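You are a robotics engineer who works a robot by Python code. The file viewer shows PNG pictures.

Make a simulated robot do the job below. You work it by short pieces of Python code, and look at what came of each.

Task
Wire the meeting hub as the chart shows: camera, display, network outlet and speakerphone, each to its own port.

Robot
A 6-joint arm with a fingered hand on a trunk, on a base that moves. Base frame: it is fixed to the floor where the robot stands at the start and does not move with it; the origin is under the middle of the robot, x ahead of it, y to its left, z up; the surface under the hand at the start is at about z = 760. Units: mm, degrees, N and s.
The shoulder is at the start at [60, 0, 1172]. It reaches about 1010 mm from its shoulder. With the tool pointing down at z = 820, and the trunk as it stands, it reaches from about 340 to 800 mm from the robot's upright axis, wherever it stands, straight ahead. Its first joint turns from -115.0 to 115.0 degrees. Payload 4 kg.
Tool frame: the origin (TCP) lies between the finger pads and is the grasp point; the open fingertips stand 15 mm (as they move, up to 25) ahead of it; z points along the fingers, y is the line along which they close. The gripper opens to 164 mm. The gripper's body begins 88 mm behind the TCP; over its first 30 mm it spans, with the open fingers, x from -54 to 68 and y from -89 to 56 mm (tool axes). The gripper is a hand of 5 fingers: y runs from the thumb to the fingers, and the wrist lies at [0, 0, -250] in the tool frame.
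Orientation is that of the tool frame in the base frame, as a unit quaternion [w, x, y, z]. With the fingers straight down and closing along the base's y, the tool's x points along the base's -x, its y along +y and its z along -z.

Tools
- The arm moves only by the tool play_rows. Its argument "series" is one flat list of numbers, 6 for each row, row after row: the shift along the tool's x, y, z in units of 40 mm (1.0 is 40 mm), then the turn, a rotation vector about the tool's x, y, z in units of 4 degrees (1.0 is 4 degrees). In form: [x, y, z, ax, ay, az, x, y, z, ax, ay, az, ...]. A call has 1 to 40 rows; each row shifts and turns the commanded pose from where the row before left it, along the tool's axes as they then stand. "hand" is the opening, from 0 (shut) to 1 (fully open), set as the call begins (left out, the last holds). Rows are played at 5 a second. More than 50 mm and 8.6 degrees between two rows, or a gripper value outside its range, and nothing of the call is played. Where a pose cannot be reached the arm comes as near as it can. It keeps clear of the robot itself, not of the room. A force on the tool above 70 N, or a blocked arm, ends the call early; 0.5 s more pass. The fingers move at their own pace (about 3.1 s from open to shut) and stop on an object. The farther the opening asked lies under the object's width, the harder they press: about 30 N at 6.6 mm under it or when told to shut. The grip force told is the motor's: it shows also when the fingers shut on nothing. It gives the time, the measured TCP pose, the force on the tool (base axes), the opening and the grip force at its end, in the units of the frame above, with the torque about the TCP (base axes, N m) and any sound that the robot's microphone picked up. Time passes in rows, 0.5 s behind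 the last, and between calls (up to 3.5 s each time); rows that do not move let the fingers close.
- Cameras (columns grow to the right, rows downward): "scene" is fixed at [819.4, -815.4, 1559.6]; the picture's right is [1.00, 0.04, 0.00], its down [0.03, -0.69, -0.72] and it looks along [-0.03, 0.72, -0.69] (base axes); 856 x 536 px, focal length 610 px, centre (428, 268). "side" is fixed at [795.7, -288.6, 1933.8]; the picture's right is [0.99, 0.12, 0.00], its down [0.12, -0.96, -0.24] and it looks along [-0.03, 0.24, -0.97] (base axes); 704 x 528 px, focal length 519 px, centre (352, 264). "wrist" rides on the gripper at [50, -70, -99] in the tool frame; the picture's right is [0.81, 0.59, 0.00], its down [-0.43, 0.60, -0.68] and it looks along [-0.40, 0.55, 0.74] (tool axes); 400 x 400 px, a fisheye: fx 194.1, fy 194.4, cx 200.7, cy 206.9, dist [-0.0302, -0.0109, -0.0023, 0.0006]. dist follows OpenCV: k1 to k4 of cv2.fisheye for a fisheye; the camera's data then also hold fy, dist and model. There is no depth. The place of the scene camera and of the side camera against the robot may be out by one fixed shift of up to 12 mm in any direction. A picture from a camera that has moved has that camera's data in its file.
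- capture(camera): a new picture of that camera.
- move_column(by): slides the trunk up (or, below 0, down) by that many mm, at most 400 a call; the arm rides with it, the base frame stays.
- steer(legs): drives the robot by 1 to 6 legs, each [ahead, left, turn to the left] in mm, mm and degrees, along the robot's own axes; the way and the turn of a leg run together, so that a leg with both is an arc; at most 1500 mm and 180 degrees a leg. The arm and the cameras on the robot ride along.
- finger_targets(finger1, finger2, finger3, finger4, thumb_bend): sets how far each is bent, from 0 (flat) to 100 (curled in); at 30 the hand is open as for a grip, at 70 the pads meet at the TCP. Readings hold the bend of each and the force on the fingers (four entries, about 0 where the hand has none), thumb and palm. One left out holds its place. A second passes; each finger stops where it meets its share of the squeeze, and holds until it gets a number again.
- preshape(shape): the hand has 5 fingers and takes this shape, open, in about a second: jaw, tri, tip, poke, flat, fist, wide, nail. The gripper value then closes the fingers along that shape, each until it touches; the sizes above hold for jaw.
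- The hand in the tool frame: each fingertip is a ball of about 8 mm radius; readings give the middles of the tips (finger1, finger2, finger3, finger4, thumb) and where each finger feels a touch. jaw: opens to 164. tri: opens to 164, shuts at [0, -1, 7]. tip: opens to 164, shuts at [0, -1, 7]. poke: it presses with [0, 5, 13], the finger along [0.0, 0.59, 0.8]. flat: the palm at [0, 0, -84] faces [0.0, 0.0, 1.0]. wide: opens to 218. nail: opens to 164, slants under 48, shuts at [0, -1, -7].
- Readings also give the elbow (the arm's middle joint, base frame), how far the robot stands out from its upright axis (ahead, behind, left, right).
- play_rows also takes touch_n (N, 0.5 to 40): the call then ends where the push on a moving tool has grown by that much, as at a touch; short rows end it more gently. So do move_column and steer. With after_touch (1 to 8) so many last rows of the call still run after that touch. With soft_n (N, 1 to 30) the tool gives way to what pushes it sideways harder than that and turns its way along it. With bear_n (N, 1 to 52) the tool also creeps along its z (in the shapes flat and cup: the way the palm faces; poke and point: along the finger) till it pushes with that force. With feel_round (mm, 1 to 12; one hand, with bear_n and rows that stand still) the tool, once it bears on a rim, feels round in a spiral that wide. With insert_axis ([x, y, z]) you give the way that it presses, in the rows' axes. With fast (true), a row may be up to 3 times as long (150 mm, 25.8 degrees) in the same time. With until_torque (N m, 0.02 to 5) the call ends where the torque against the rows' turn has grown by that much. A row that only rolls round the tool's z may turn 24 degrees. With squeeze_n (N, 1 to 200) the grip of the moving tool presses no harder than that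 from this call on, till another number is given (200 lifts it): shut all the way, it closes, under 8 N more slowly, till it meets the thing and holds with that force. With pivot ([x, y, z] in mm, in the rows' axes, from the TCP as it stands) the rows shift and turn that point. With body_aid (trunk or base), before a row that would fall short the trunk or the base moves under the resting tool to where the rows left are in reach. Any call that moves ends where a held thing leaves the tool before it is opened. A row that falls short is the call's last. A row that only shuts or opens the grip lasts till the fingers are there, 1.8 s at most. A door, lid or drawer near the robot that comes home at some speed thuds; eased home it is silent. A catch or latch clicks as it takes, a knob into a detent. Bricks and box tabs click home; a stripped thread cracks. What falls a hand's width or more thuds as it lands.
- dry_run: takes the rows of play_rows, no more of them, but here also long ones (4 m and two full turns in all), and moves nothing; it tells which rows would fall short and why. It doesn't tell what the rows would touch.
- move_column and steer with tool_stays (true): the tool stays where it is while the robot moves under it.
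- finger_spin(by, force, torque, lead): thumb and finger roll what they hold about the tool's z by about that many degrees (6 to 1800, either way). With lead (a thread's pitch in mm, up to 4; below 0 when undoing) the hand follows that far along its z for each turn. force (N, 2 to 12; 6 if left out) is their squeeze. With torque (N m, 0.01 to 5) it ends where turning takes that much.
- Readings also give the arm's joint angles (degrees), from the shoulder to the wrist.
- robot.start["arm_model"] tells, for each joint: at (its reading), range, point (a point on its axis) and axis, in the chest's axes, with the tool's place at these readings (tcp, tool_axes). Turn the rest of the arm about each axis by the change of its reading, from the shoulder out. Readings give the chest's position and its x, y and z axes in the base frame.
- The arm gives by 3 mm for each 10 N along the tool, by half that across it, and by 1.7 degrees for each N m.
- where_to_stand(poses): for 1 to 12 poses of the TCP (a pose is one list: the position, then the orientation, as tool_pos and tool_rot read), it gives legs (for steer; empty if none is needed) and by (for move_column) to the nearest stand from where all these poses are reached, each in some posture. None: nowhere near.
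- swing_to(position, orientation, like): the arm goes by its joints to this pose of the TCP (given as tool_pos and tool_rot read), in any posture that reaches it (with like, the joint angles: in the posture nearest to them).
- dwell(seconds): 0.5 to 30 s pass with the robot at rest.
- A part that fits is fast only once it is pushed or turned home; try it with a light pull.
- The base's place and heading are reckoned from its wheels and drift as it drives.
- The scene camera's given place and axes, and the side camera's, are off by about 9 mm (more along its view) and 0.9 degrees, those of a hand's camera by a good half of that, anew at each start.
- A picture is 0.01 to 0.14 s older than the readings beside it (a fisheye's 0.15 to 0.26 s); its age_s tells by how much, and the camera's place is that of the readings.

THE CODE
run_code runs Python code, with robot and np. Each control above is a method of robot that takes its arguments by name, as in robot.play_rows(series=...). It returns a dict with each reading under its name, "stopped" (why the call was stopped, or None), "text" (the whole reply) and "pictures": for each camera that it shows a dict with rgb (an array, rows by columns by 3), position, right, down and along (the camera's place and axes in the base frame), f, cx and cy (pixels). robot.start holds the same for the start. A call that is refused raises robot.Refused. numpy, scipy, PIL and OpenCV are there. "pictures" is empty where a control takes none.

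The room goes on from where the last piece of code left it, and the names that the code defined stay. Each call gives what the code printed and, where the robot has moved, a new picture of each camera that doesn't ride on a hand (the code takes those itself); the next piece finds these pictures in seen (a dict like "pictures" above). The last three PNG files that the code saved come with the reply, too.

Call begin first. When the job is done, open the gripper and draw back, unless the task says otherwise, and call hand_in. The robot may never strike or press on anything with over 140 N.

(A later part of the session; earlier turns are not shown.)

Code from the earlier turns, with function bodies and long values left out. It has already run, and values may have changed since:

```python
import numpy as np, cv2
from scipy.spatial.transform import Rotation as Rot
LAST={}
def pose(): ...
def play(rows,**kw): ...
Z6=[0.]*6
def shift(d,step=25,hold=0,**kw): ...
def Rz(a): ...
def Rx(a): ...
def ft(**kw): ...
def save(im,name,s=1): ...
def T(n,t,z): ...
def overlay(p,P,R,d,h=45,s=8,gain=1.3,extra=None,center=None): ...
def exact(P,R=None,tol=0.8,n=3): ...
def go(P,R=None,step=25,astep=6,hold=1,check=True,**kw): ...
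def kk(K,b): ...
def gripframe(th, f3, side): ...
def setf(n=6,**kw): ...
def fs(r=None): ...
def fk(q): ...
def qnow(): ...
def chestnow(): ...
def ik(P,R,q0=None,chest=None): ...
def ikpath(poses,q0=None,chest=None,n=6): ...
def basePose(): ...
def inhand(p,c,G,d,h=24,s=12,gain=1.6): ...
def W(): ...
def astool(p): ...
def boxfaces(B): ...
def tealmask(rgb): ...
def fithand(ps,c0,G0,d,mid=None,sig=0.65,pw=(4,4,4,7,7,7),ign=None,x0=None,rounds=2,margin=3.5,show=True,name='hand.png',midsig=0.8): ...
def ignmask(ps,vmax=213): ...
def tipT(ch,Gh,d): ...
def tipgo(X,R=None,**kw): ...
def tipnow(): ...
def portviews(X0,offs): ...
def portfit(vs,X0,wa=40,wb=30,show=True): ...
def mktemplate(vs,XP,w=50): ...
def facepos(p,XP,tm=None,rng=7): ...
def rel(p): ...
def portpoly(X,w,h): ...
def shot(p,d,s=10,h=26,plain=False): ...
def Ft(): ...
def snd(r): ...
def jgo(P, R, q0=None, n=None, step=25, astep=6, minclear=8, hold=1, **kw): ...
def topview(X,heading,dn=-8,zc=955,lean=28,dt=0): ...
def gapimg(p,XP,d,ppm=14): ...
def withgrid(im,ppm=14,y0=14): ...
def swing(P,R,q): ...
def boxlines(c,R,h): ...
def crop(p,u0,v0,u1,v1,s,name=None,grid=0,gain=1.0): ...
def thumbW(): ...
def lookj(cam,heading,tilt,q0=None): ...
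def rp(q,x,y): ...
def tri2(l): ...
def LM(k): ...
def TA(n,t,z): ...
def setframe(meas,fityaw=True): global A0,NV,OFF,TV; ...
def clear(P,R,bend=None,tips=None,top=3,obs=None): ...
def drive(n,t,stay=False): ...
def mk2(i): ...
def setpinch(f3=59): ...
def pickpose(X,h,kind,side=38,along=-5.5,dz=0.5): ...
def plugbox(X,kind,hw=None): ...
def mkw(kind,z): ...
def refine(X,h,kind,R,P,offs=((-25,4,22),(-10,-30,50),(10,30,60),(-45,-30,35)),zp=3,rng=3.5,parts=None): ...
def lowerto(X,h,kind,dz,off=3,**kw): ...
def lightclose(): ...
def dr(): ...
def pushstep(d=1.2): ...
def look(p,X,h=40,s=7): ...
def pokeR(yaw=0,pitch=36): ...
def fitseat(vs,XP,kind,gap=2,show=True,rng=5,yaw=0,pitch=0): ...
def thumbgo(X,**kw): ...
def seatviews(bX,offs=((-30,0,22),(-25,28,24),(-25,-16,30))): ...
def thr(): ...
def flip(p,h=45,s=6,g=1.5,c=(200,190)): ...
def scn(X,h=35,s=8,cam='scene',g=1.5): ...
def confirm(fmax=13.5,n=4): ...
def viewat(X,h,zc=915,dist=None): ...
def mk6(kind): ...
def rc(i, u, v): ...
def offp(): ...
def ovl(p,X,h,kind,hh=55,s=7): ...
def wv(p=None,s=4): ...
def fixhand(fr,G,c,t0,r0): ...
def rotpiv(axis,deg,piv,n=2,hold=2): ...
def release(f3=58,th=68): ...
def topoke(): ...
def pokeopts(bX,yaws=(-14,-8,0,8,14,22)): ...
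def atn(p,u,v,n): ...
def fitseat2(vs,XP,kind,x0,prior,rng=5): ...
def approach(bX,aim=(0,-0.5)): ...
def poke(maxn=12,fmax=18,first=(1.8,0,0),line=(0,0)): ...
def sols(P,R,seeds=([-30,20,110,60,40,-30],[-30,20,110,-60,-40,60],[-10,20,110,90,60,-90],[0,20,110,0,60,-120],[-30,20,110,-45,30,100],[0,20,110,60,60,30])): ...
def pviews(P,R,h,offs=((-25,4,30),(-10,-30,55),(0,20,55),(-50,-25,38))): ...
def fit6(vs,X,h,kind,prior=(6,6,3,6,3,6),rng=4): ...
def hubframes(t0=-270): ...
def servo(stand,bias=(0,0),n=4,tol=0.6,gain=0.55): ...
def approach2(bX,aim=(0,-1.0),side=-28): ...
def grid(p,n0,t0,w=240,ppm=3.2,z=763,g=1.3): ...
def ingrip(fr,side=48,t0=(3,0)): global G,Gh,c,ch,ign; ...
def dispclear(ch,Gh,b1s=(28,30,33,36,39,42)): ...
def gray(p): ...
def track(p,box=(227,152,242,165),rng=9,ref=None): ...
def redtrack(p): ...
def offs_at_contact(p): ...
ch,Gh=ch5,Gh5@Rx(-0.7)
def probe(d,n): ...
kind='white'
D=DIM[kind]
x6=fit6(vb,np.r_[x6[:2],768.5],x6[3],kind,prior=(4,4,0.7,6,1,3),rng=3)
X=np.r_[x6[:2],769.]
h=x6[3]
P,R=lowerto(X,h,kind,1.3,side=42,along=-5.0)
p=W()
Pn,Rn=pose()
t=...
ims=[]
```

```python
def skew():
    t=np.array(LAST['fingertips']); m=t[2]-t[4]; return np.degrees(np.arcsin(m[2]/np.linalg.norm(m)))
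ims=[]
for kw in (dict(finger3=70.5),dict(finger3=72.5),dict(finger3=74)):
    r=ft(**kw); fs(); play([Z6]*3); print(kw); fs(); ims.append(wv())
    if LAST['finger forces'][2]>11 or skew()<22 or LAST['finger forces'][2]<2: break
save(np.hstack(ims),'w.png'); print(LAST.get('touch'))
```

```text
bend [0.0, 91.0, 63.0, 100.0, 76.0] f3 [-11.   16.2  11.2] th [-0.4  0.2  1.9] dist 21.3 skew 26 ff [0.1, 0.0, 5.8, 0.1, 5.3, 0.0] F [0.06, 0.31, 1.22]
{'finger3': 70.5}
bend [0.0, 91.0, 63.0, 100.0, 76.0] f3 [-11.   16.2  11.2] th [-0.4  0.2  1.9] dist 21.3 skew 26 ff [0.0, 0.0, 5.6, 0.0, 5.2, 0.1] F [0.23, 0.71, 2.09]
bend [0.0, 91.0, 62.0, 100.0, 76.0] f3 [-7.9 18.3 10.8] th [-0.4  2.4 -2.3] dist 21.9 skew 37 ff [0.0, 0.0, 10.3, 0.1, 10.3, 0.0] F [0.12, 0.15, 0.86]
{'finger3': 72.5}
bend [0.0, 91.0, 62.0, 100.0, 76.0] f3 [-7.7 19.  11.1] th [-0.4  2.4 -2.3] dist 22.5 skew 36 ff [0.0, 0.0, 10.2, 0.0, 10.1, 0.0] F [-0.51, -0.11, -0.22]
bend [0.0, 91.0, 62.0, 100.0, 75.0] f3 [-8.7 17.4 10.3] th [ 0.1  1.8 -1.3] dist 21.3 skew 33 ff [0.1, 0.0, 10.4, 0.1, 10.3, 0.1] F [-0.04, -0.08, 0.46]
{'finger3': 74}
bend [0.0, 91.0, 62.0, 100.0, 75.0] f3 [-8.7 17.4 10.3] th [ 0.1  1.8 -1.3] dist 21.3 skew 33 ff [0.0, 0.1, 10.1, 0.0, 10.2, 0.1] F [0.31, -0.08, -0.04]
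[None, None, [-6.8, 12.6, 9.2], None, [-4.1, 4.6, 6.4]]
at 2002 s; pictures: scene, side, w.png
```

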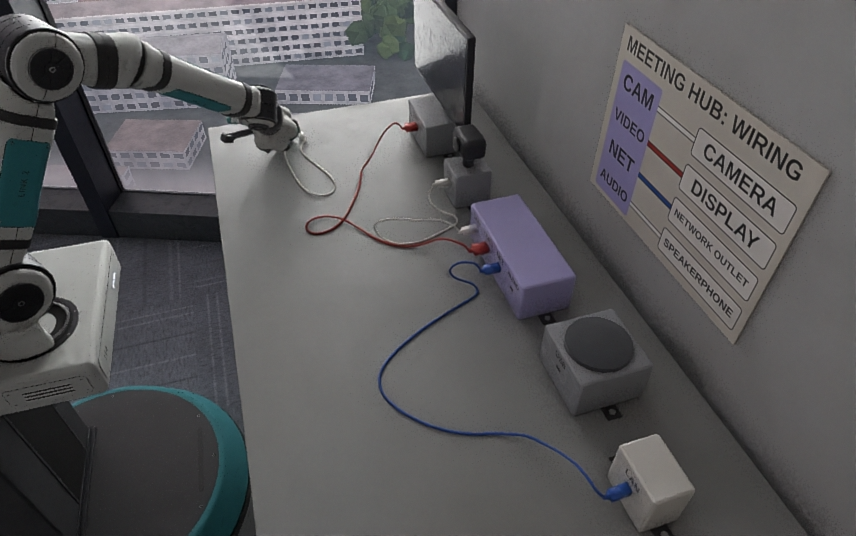

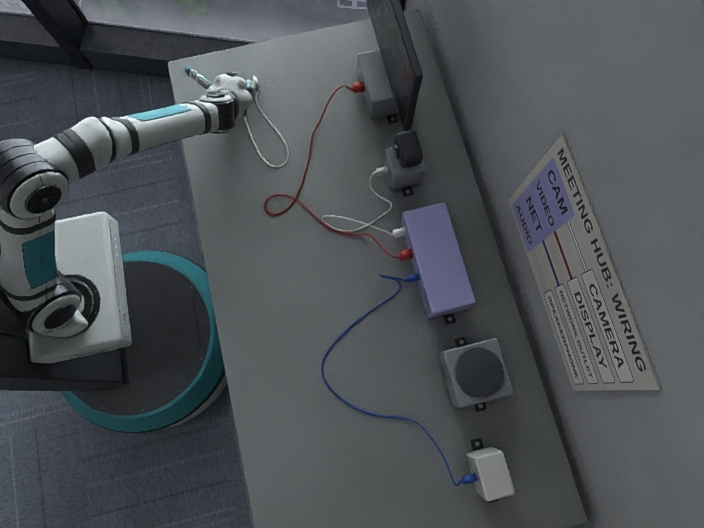

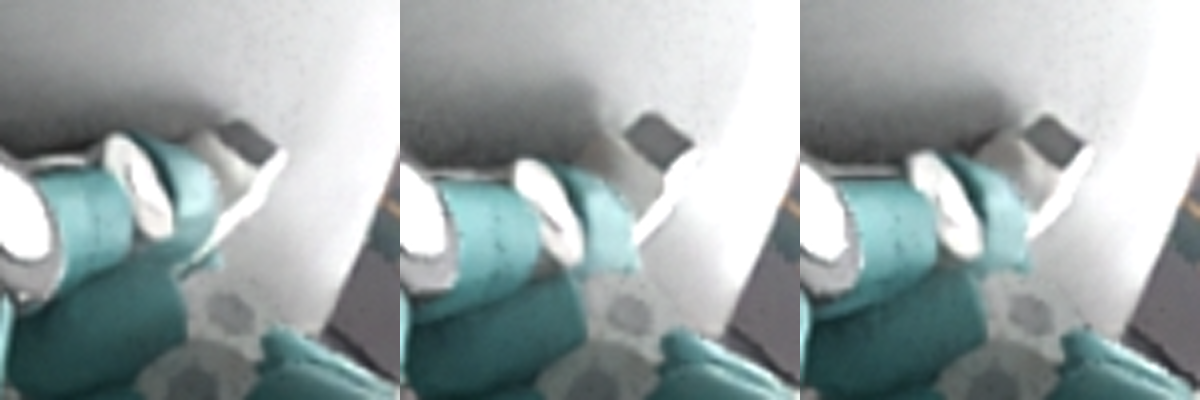

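```python
r=shift(np.array([0,0,20.]),step=2,hold=4); fs()
fr=[W(),W()]
Pn,Rn=pose(); go(Pn+T(-8,-25,5),Rn,step=5,hold=4); fs(); fr+= [W()]
ingrip([fr[0],fr[2]],side=42,t0=(6,1)); P,R=pose(); print((R@Gh).round(2),P+R@ch)
print((Gh.T).round(2)[:,2])
```

```text
bend [0.0, 91.0, 62.0, 100.0, 75.0] f3 [-8.7 17.4 10.3] th [ 0.1  1.8 -1.3] dist 21.3 skew 33 ff [0.0, 0.0, 10.3, 0.1, 10.2, 0.0] F [0.02, 0.11, -0.07]
bend [0.0, 91.0, 62.0, 100.0, 75.0] f3 [-8.7 17.4 10.3] th [ 0.1  1.8 -1.3] dist 21.3 skew 33 ff [0.0, 0.0, 10.3, 0.0, 10.3, 0.1] F [-0.22, -0.06, -0.09]
x [ -1.52   3.93  -1.68 -19.42   3.22  -2.28] sd [0.14 0.12 0.5  0.4  0.47 0.21] cost 1159.2 929
[ 4.48  4.93 -1.68] [-19.42   3.22  -2.28]
f3 [ -3.8   -1.78 -10.38] th [-4.83 -8.89  9.72]
[[-0.66  0.08 -0.75]
 [ 0.75  0.12 -0.65]
 [ 0.04 -0.99 -0.14]] [422.74 423.12 794.81]
[ 0.56  0.79 -0.27]
at 2007 s; pictures: scene, side, hand.png
```

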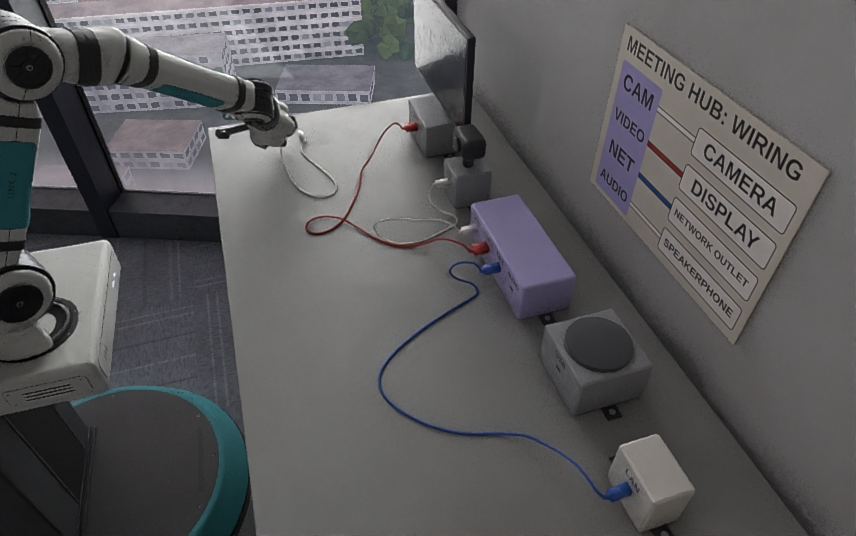

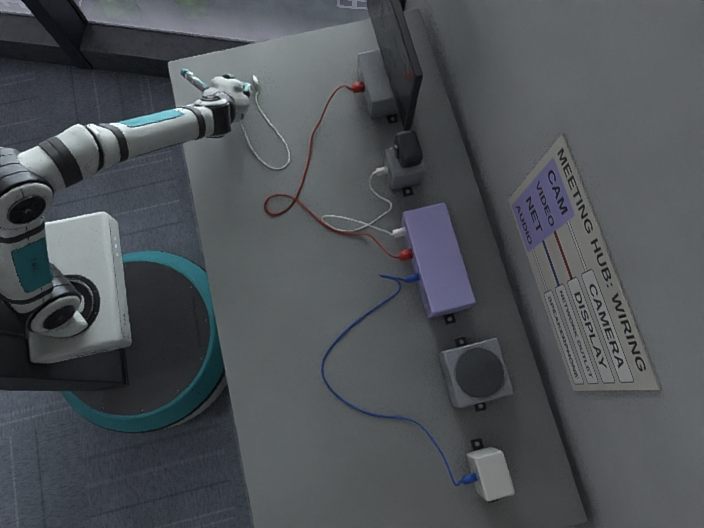

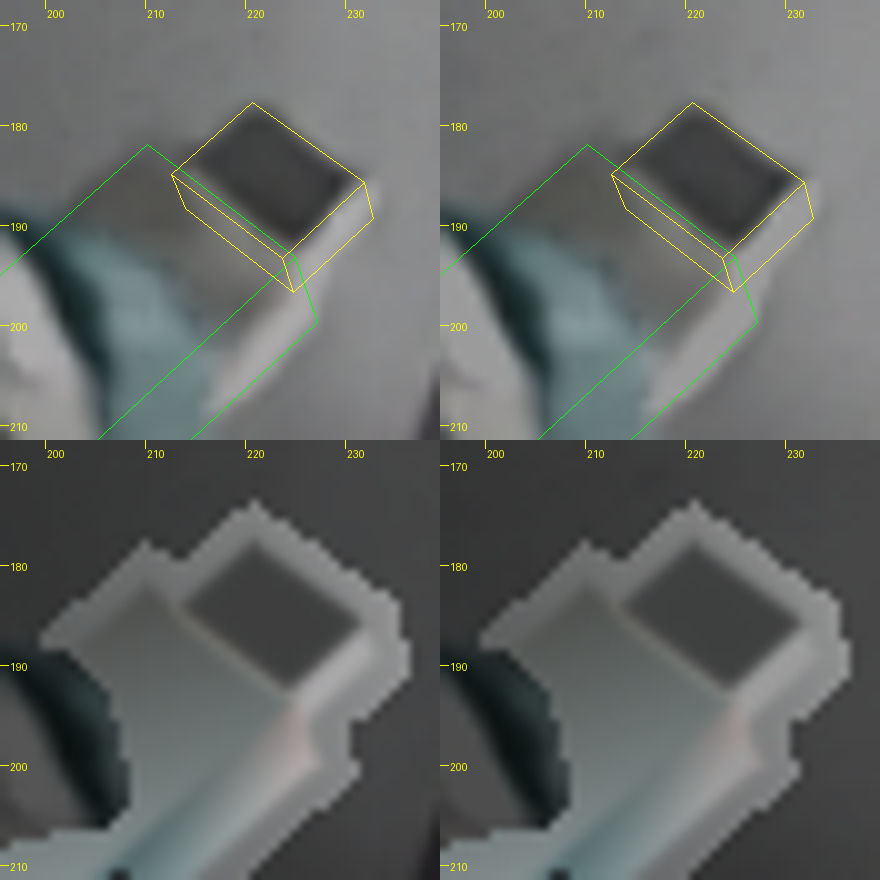

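```python
P,R=pose(); Xc=P+R@ch; hh=np.degrees(np.arctan2((R@Gh)[1,0],(R@Gh)[0,0])); print(hh)
h=118; Ru=Rz(h)@Rx(-90)@Gh.T
Xc[2]=784; go(Xc-Ru@ch,Ru,step=4,astep=2,hold=2); fs()
r=shift(np.array([0,0,-20.]),step=1.0,touch_n=1.5,hold=2); P,R=pose(); print(r['stopped'],P+R@ch); fs(); X=P+R@ch; X[2]=769
ims=[wv()]
play([Z6],squeeze_n=6); r=ft(finger3=57,thumb_bend=71); fs(); play([Z6]*2); fs(); ims.append(wv())
r=shift(np.array([0,0,35.]),step=3,hold=1); play([Z6],squeeze_n=200); setf(thumb_bend=72,finger3=59); fs()
def measure(X,h):
    P,R=pickpose(X,h,kind,side=42,dz=1.3); q0=qnow()
    jgo(P+Rz(h)@np.array([-25,4,40.]),R,hold=1)
    vb=pviews(P,R,h,offs=((-25,4,35),(-10,-30,55),(-50,-25,38)))
    Rr=Rz(h)@Rx(28)@Rz(-h)@R
    for o in ((-25,-35,55),(-25,-70,45)):
        jgo(P+Rz(h)@np.array(o,float),Rr,hold=4); vb.append(W())
    save(np.hstack([overlay(q,X,Rz(h)@Rx(-90),D,h=36,s=5,gain=0.9) for q in vb]),'raw.png'); return vb
save(np.hstack(ims),'w.png')
vb=measure(X,h)
```

```text
131.43555712982757
bend [0.0, 91.0, 62.0, 100.0, 75.0] f3 [-8.9 17.9 10.5] th [ 0.1  1.8 -1.3] dist 21.9 skew 33 ff [0.0, 0.0, 10.3, 0.0, 10.3, 0.0] F [-0.03, -0.14, -0.65]
stopped in row 17: the force on the tool changed by as much as was asked; the commanded pose now lies on the row's line, as far along as the tool got [422.8  420.74 769.38]
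bend [0.0, 91.0, 62.0, 100.0, 75.0] f3 [-8.9 17.9 10.5] th [ 0.1  1.8 -1.3] dist 21.9 skew 33 ff [0.0, 0.1, 11.1, 0.1, 10.1, 0.0] F [0.2, 0.0, 0.3]
bend [0.0, 90.0, 62.0, 100.0, 72.0] f3 [-12.3  18.3   9.7] th [ 0.6 -3.9  2.9] dist 26.6 skew 15 ff [0.0, 0.0, 0.8, 0.1, 0.2, 0.0] F [-0.31, -0.02, 0.98]
bend [0.0, 90.0, 60.0, 100.0, 72.0] f3 [-14.   23.5  10.9] th [ 0.6 -3.9  2.9] dist 32.1 skew 14 ff [0.0, 0.1, 0.2, 0.1, 0.1, 0.0] F [0.05, 0.17, 0.04]
bend [0.0, 90.0, 59.0, 100.0, 73.0] f3 [-17.9  24.7   6.9] th [-0.2 -2.7  3.3] dist 32.8 skew 6 ff [0.1, 0.0, 0.0, 0.0, 0.1, 0.0] F [-0.02, 0.13, 0.12]
at 2034 s; pictures: scene, side, w.png, raw.png
```

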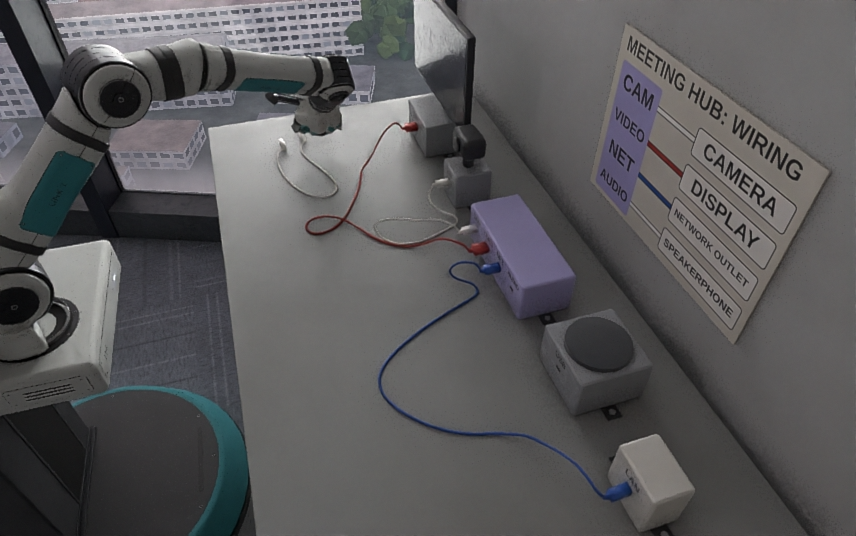

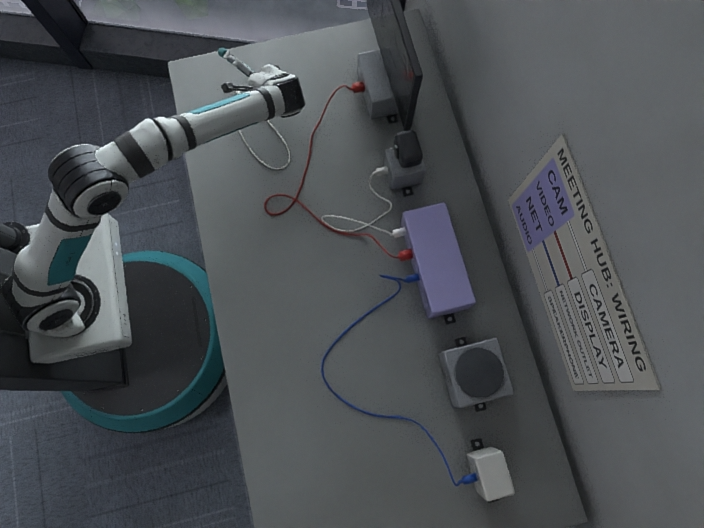

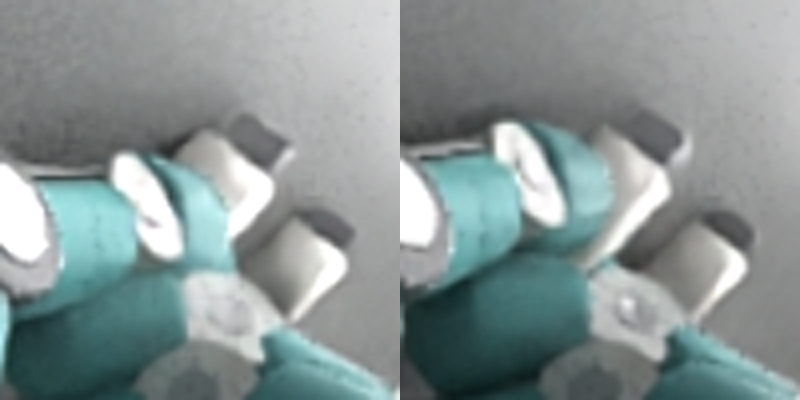

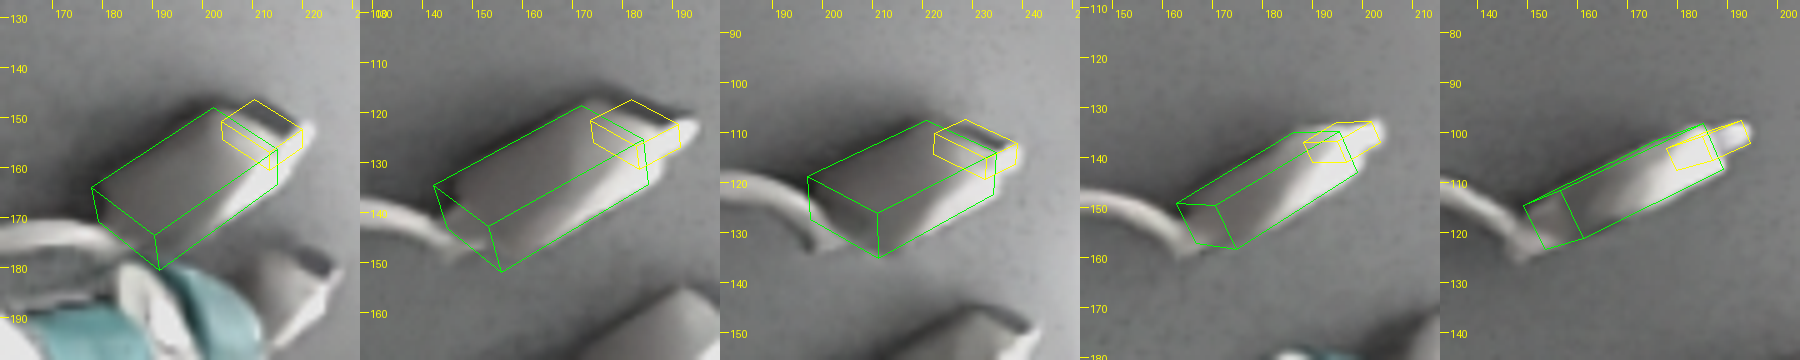

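```python
x6=fit6(vb,X,h,kind,prior=(4,4,0.7,6,1,3),rng=3)
X=np.r_[x6[:2],769.]; h=x6[3]
P,R=pickpose(X,h,kind,side=42,dz=1.0)
jgo(P+[0,0,55],R,hold=2); print(qnow())
P,R=lowerto(X,h,kind,1.0,side=42,along=-5.0); play([Z6]*2); fs()
Pn,Rn=pose(); t=np.array(LAST['fingertips']); print([(Rz(h).T@(Pn+Rn@t[i]-X)).round(1) for i in (2,4)])
ims=[wv()]
play([Z6],squeeze_n=12)
for b3 in (62,64,65):
    r=ft(finger3=b3); fs()
    if LAST['finger forces'][2]>1: break
ims.append(wv())
r=ft(finger3=72,thumb_bend=74.3); fs(); ims.append(wv())
play([Z6]*2); fs(); ims.append(wv()); print(LAST.get('touch'))
save(np.hstack(ims),'w.png')
```

```text
n 260 med abs 0.35 rms 0.57
[422.22 422.35 769.29 117.92  -0.19  -0.3 ] [546.15 242.28 769.29]
[-32.5  17.4 106.2  56.8  35.5 -45.2]
lowered None off [-0.83  1.94 -0.12] [0.0, 0.0, 0.0, 0.0, 0.9, 0.0]
off [ 1.04  1.62 -0.52]
bend [0.0, 91.0, 59.0, 100.0, 74.0] f3 [-17.9  24.7   6.9] th [-0.1 -1.2  0.5] dist 32.1 skew 12 ff [0.0, 0.0, 0.1, 0.0, 0.0, 0.1] F [0.27, -0.57, 0.84]
[array([ -7.5, -20. ,   2.7]), array([-5.4, 12. ,  1.8])]
bend [0.0, 90.0, 62.0, 100.0, 74.0] f3 [-13.5  20.6   6.8] th [ 0.1 -1.2  2.4] dist 26.1 skew 10 ff [0.1, 0.0, 0.1, 0.0, 0.0, 0.1] F [-0.01, 0.0, -0.03]
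bend [0.0, 90.0, 64.0, 100.0, 73.0] f3 [-11.2  15.    6.4] th [ 0.6 -1.2 -0.6] dist 21.2 skew 19 ff [0.0, 0.0, 4.2, 0.1, 3.4, 0.0] F [-0.09, 0.06, 0.68]
bend [0.0, 90.0, 63.0, 100.0, 74.0] f3 [-11.2  17.8   8.1] th [ 0.5  1.6 -1. ] dist 22.0 skew 24 ff [0.0, 0.1, 3.9, 0.1, 2.5, 0.1] F [-0.04, -0.6, 1.77]
bend [0.0, 90.0, 63.0, 100.0, 75.0] f3 [-11.2  17.8   8.1] th [ 0.5  1.6 -1. ] dist 22.0 skew 24 ff [0.1, 0.0, 3.8, 0.0, 2.4, 0.0] F [-0.13, -0.81, 0.9]
[None, None, [-11.0, 14.2, 9.6], None, [-4.1, 5.3, 3.8]]
at 2050 s; pictures: scene, side, fit.png, w.png
```

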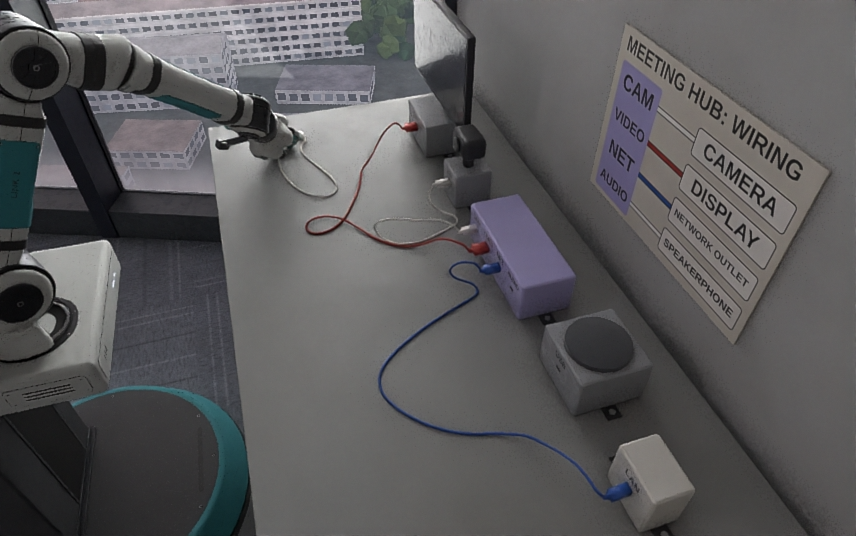

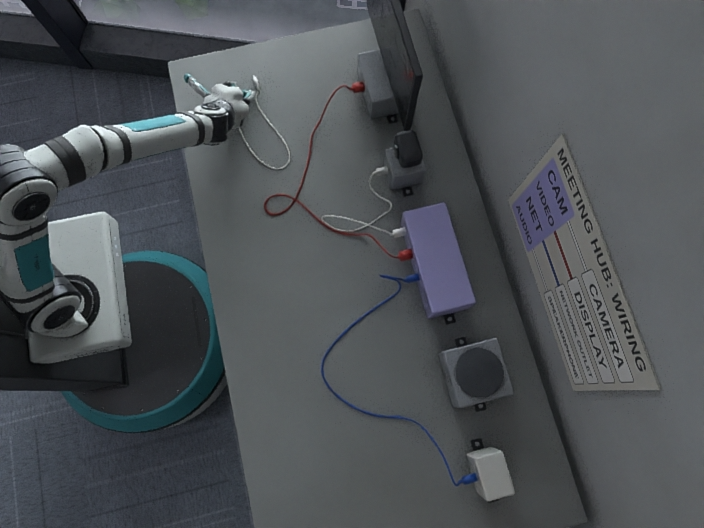

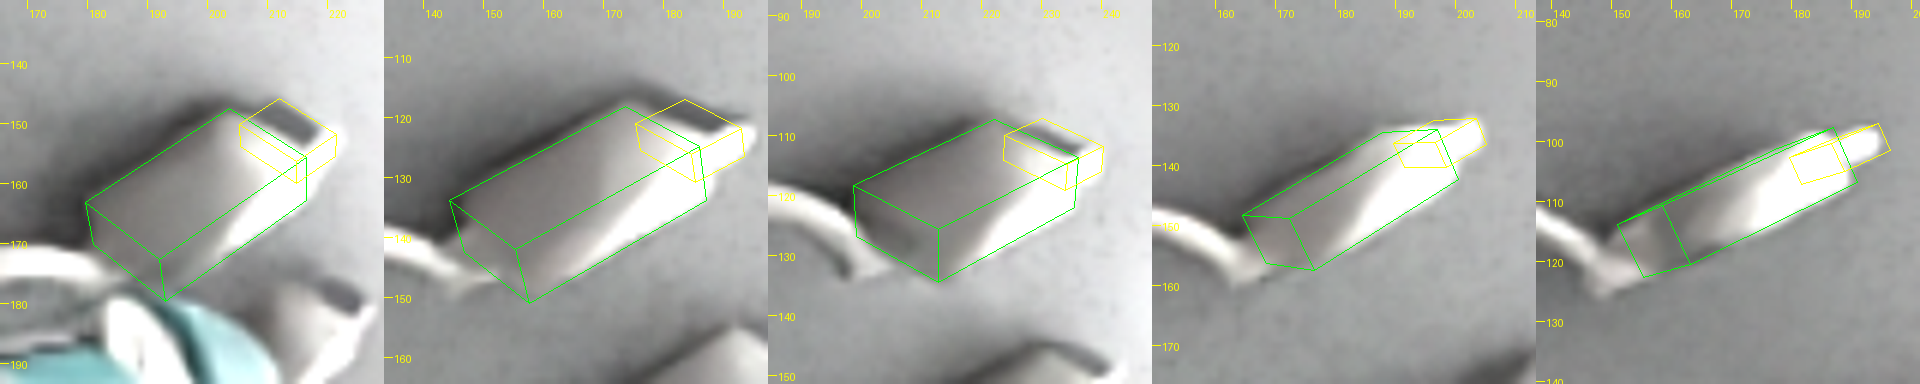

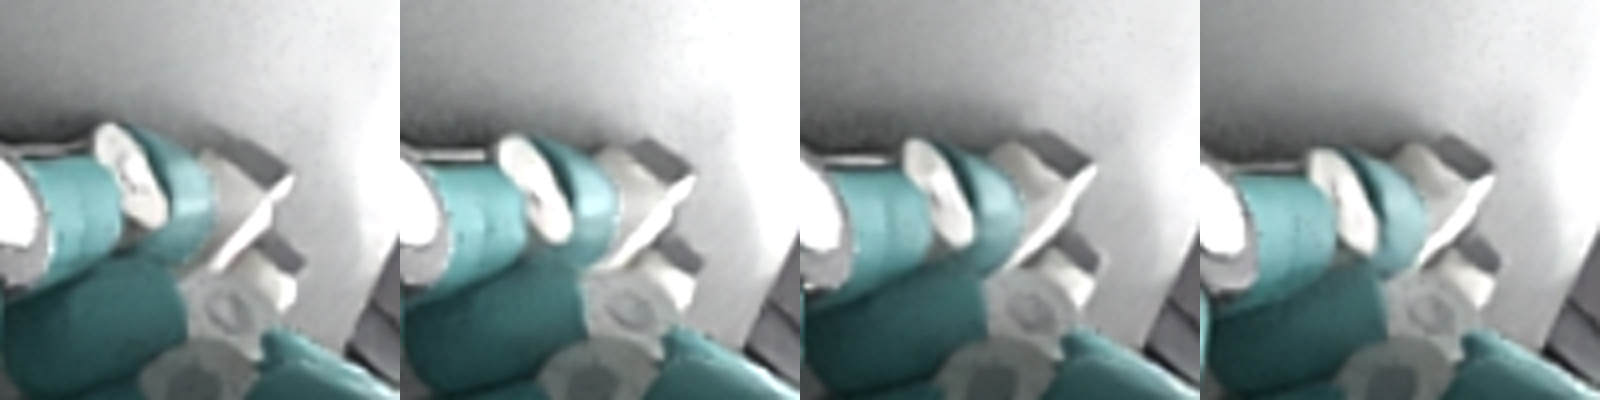

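```python
def tipsw():
    Pn,Rn=pose(); t=np.array(LAST['fingertips']); return [(Rz(h).T@(Pn+Rn@t[i]-X)).round(1) for i in (2,4)]
ims=[]
for sq in (20,30):
    play([Z6],squeeze_n=sq); fs()
    r=ft(finger3=74,thumb_bend=74.3); fs(); play([Z6]*2); fs(); print(tipsw(),LAST.get('touch')); ims.append(wv())
    if skew()<8 or LAST['finger forces'][2]>11: break
save(np.hstack(ims),'w.png')
```

```text
bend [0.0, 90.0, 63.0, 100.0, 74.0] f3 [-11.2  17.8   8.1] th [ 0.4  0.7 -1.3] dist 22.7 skew 24 ff [0.1, 0.0, 3.1, 0.1, 1.7, 0.0] F [0.22, -0.64, 1.47]
bend [0.0, 90.0, 64.0, 100.0, 72.0] f3 [-10.8  14.8   9.7] th [-0.6 -2.7  1.9] dist 21.7 skew 21 ff [0.1, 0.0, 7.2, 0.0, 4.2, 0.1] F [0.46, -0.39, 2.6]
bend [0.0, 90.0, 64.0, 100.0, 71.0] f3 [-10.8  14.8   9.7] th [-0.6 -2.7  1.9] dist 21.7 skew 21 ff [0.0, 0.1, 7.0, 0.0, 4.0, 0.1] F [0.38, -0.59, 2.76]
[array([-4.7, -7.7,  0.1]), array([-6.9, 13.9,  1. ])] [None, None, [-8.9, 11.4, 12.6], None, [-3.1, 2.3, 4.7]]
bend [0.0, 90.0, 64.0, 100.0, 72.0] f3 [-10.8  14.8   9.7] th [-0.4 -2.   0.5] dist 21.8 skew 25 ff [0.0, 0.0, 7.2, 0.1, 4.3, 0.1] F [0.34, -0.76, 3.18]
bend [0.0, 90.0, 63.0, 100.0, 77.0] f3 [-7.7 17.9 10.7] th [-0.3  1.5  0.2] dist 20.8 skew 30 ff [0.0, 0.0, 9.9, 0.0, 9.7, 0.0] F [0.05, -0.57, 1.54]
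bend [0.0, 91.0, 63.0, 100.0, 77.0] f3 [-9.2 18.2 10.5] th [-0.3  1.5  0.2] dist 21.5 skew 29 ff [0.0, 0.0, 9.2, 0.0, 9.2, 0.0] F [0.2, -0.28, 0.19]
[array([ -1.1, -10.2,   1.4]), array([-5.5, 10.7,  4. ])] [None, None, [-6.8, 12.9, 6.9], None, [-2.7, 5.1, 4.1]]
at 2055 s; pictures: scene, side, w.png
```

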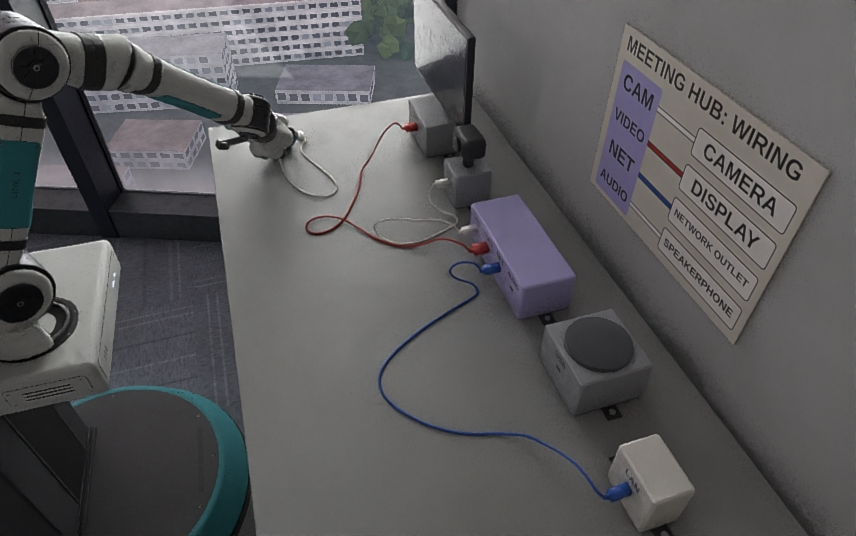

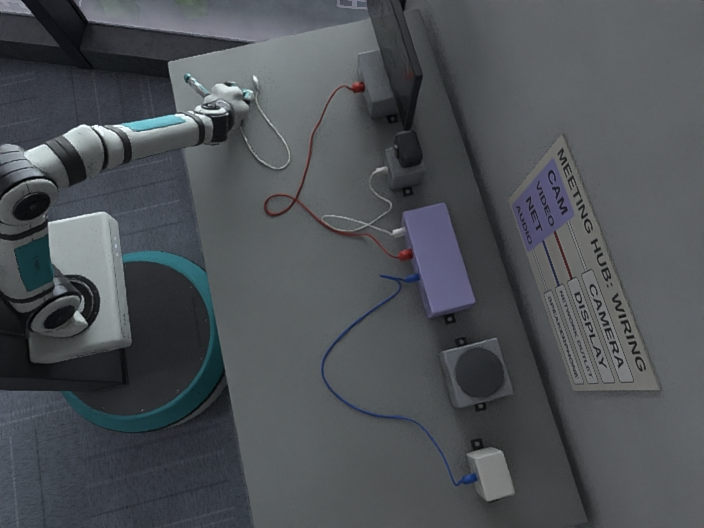

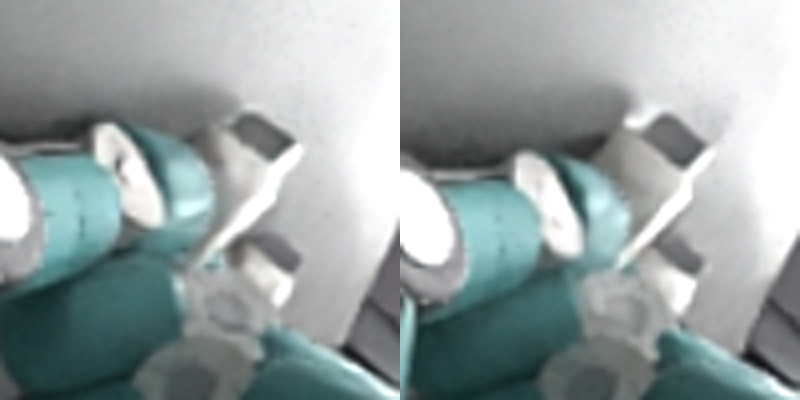

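```python
r=shift(np.array([0,0,20.]),step=2,hold=4); fs(); print(LAST.get('touch'))
fr=[W()]
Pn,Rn=pose(); go(Pn+T(-8,-25,5),Rn,step=5,hold=4); fs(); print(LAST.get('touch')); fr+= [W()]
ingrip(fr,side=42,t0=(6,2)); P,R=pose(); print((R@Gh).round(2),P+R@ch)
print((Gh.T).round(2)[:,2],Gh[:,2].round(2))
```

```text
bend [0.0, 91.0, 63.0, 100.0, 77.0] f3 [-11.   16.5   9.8] th [ 0.   4.7 -1.2] dist 19.5 skew 34 ff [0.1, 0.1, 8.8, 0.0, 8.8, 0.1] F [0.12, -0.16, 0.04]
[None, None, [-6.9, 13.0, 6.8], None, [-2.1, 5.9, 2.8]]
bend [0.0, 91.0, 63.0, 100.0, 77.0] f3 [-11.   16.5   9.8] th [ 0.   4.7 -1.2] dist 19.5 skew 34 ff [0.0, 0.0, 8.7, 0.1, 8.8, 0.1] F [0.07, 0.21, -0.32]
[None, None, [-6.7, 13.5, 7.1], None, [-3.1, 6.2, 3.3]]
x [  1.78   2.4   -0.2  -14.32   1.62   2.9 ] sd [0.24 0.07 0.6  0.61 0.63 0.24] cost 1107.9 979
[ 7.78  4.4  -0.2 ] [-14.32   1.62   2.9 ]
f3 [ -7.64  -1.48 -10.52] th [-8.31 -6.29  8.39]
[[-0.53 -0.11 -0.84]
 [ 0.85 -0.02 -0.53]
 [ 0.04 -0.99  0.1 ]] [420.51 399.06 791.97]
[ 0.6   0.7  -0.38] [ 0.51 -0.77 -0.38]
at 2061 s; pictures: scene, side, hand.png
```

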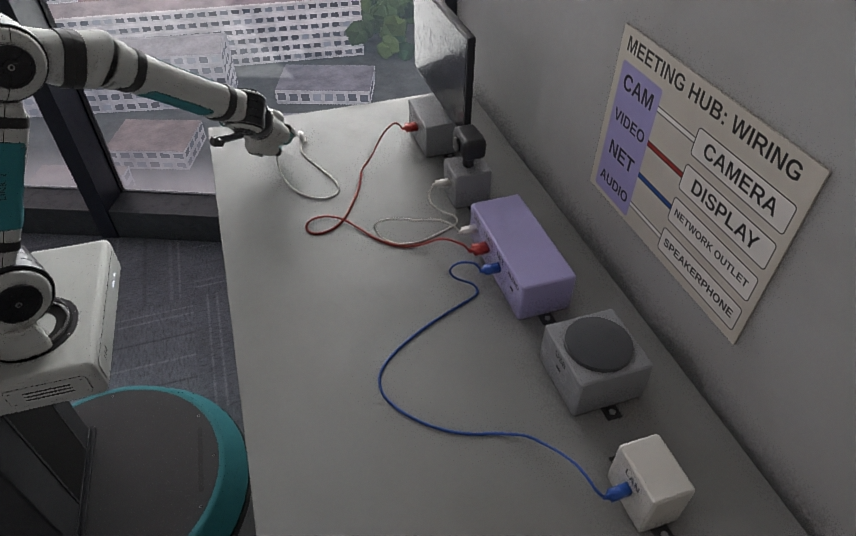

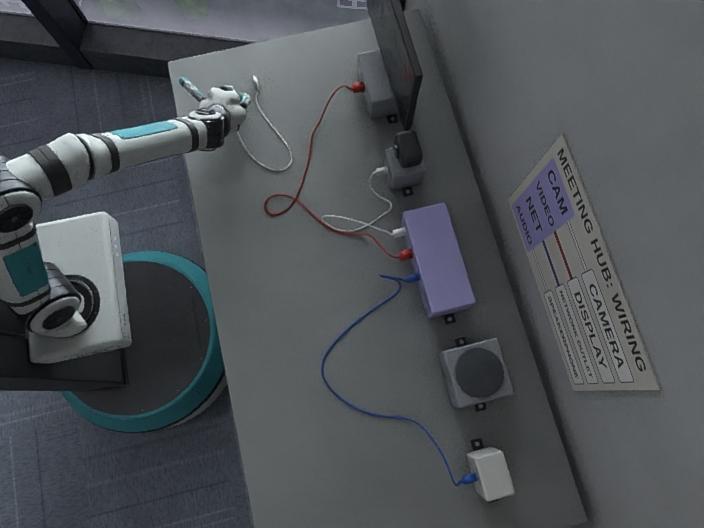

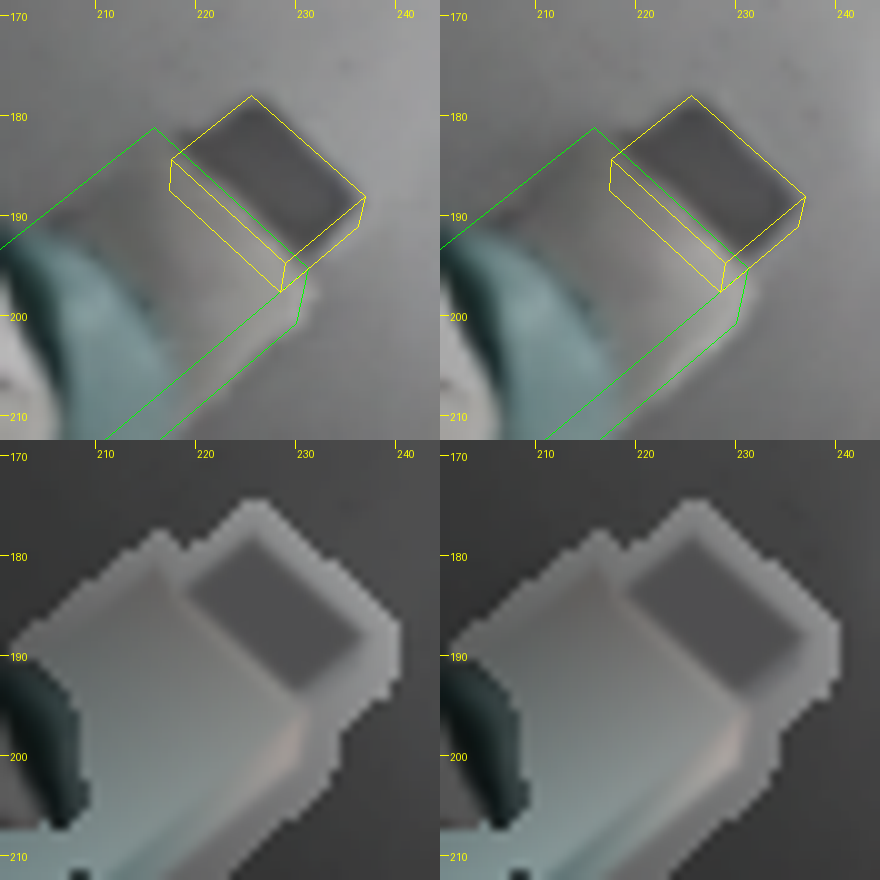

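```python
P,R=pose(); th_=np.array([0,3.2,-0.6]); f3_=np.array([-10.1,17.3,10.1])
cc,GG=gripframe(th_,f3_,45); print(np.degrees(Rot.from_matrix(GG.T@Gh).as_rotvec()))
h=120; Ru=Rz(h)@Rx(-90)@GG.T
Xp=P+R@cc; Xp[2]=788; go(Xp-Ru@cc,Ru,step=4,astep=2,hold=2); exact(Xp-Ru@cc,Ru); fs(); print(clear(np.r_[Xp[:2],769.5]-Ru@cc,Ru,top=5))
r=shift(np.array([0,0,-18.]),step=1.0,touch_n=1.5,hold=2); P,R=pose(); print(r['stopped'],P+R@cc); fs()
ims=[wv(s=3)]
for i in range(7):
    r=shift(np.array([0,0,-1.0]),step=.6,hold=3); P,R=pose(); t=np.array(LAST['fingertips'])
    print((P+R@cc).round(1),Ft().round(1),LAST['finger forces'],'f3z %.1f thz %.1f'%((P+R@t[2])[2],(P+R@t[4])[2]),'skew %.0f'%skew(),LAST['touch'][2],LAST['touch'][4]); ims.append(wv(s=3))
    if Ft()[2]>9 or (P+R@cc)[2]<769.3: break
save(np.hstack(ims[-6:]),'w.png')
```

```text
[-7.97  4.99 -3.65]
bend [0.0, 91.0, 63.0, 100.0, 77.0] f3 [-11.   16.5   9.8] th [-0.1  4.5 -1.2] dist 19.6 skew 34 ff [0.0, 0.0, 9.0, 0.0, 8.8, 0.0] F [0.1, -0.5, -1.0]
[('table', 'f5prox', -11.8), ('table', 'f5mid', -11.8), ('table', 'f5tip', -7.1), ('table', 'f3tip', -0.2), ('table', 'f2tip', 2.7)]
stopped in row 15: the force on the tool changed by as much as was asked; the commanded pose now lies on the row's line, as far along as the tool got [424.26 393.65 775.66]
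bend [0.0, 91.0, 63.0, 100.0, 78.0] f3 [-11.   16.5   9.8] th [-0.1  4.5 -1.2] dist 19.6 skew 34 ff [0.1, 0.0, 8.9, 0.0, 10.2, 0.0] F [-0.7, 0.4, 2.3]
[424.4 393.5 775.4] [-0.3  0.5  3.6] [0.1, 0.0, 8.9, 0.0, 12.7, 0.0] f3z 774.7 thz 776.7 skew 34 [-8.3, 12.8, 6.3] [-3.1, 7.5, 2.9]
[426.1 396.  779.3] [ 2.6  1.4 10.3] [0.0, 0.1, 7.5, 0.0, 22.3, 0.1] f3z 777.1 thz 777.5 skew 31 [-6.8, 10.9, 6.7] [-3.3, -49.2, -33.7]
at 2070 s; pictures: scene, side, w.png
```

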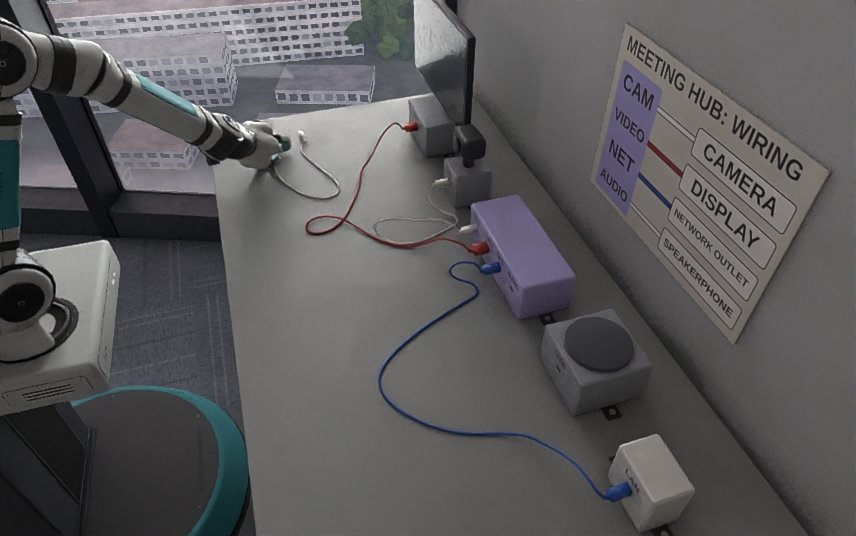

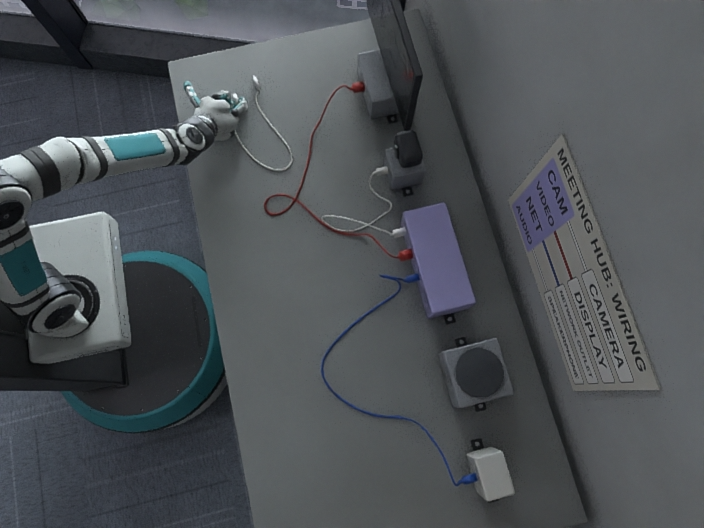

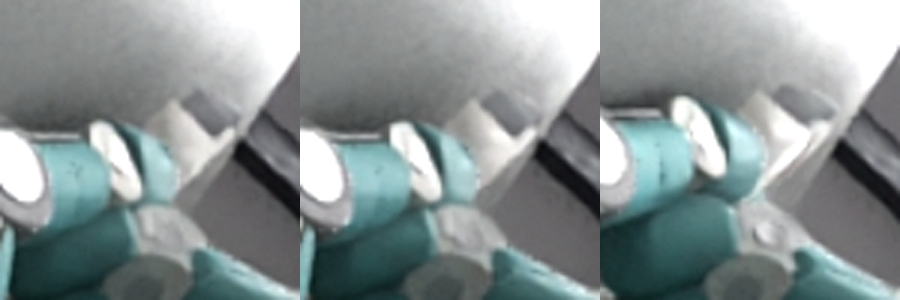

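```python
r=shift(np.array([0,0,14.]),step=1.5,hold=4); fs(); print(LAST.get('touch'))
fr=[W()]
Pn,Rn=pose(); Rr=Rz(h)@Rx(22)@Rz(-h)@Rn; Xp=Pn+Rn@cc; go(Xp-Rr@cc,Rr,step=4,astep=2,hold=4); fs(); print(LAST.get('touch')); fr+=[W()]
ingrip(fr,side=42,t0=(6,2)); P,R=pose(); print((R@Gh).round(2),P+R@ch)
print((Gh.T).round(2)[:,2],Gh[:,2].round(2),[ (Gh.T@(np.array(LAST['touch'][i])-ch)).round(1) for i in (2,4)])
```

```text
bend [0.0, 91.0, 63.0, 100.0, 81.0] f3 [-11.8  16.   10.5] th [0.8 2.7 2.2] dist 20.1 skew 24 ff [0.1, 0.0, 8.0, 0.0, 8.1, 0.1] F [0.18, 0.22, -0.38]
[None, None, [-8.5, 12.0, 7.8], None, [-3.4, 5.2, 4.0]]
bend [0.0, 91.0, 63.0, 100.0, 81.0] f3 [-11.8  16.   10.5] th [0.8 2.7 2.2] dist 20.1 skew 24 ff [0.0, 0.1, 8.1, 0.0, 8.0, 0.0] F [-0.18, 0.11, -0.17]
[None, None, [-8.2, 12.2, 7.7], None, [-3.0, 5.9, 4.0]]
x [ -1.59  -4.     6.17 -12.07 -27.67   6.08] sd [0.24 0.12 0.43 0.46 0.71 0.19] cost 2564.3 995
[ 4.41 -2.    6.17] [-12.07 -27.67   6.08]
f3 [-10.87   5.83 -11.6 ] th [-1.84  1.29  5.79]
[[-0.72 -0.13 -0.68]
 [ 0.69 -0.06 -0.72]
 [ 0.06 -0.99  0.13]] [420.02 397.37 789.56]
[ 0.45  0.72 -0.52] [ 0.15 -0.84 -0.52] [array([-8.5,  4.2, -6.4]), array([-4.8,  2.6,  1.6])]
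at 2076 s; pictures: scene, side, hand.png
```

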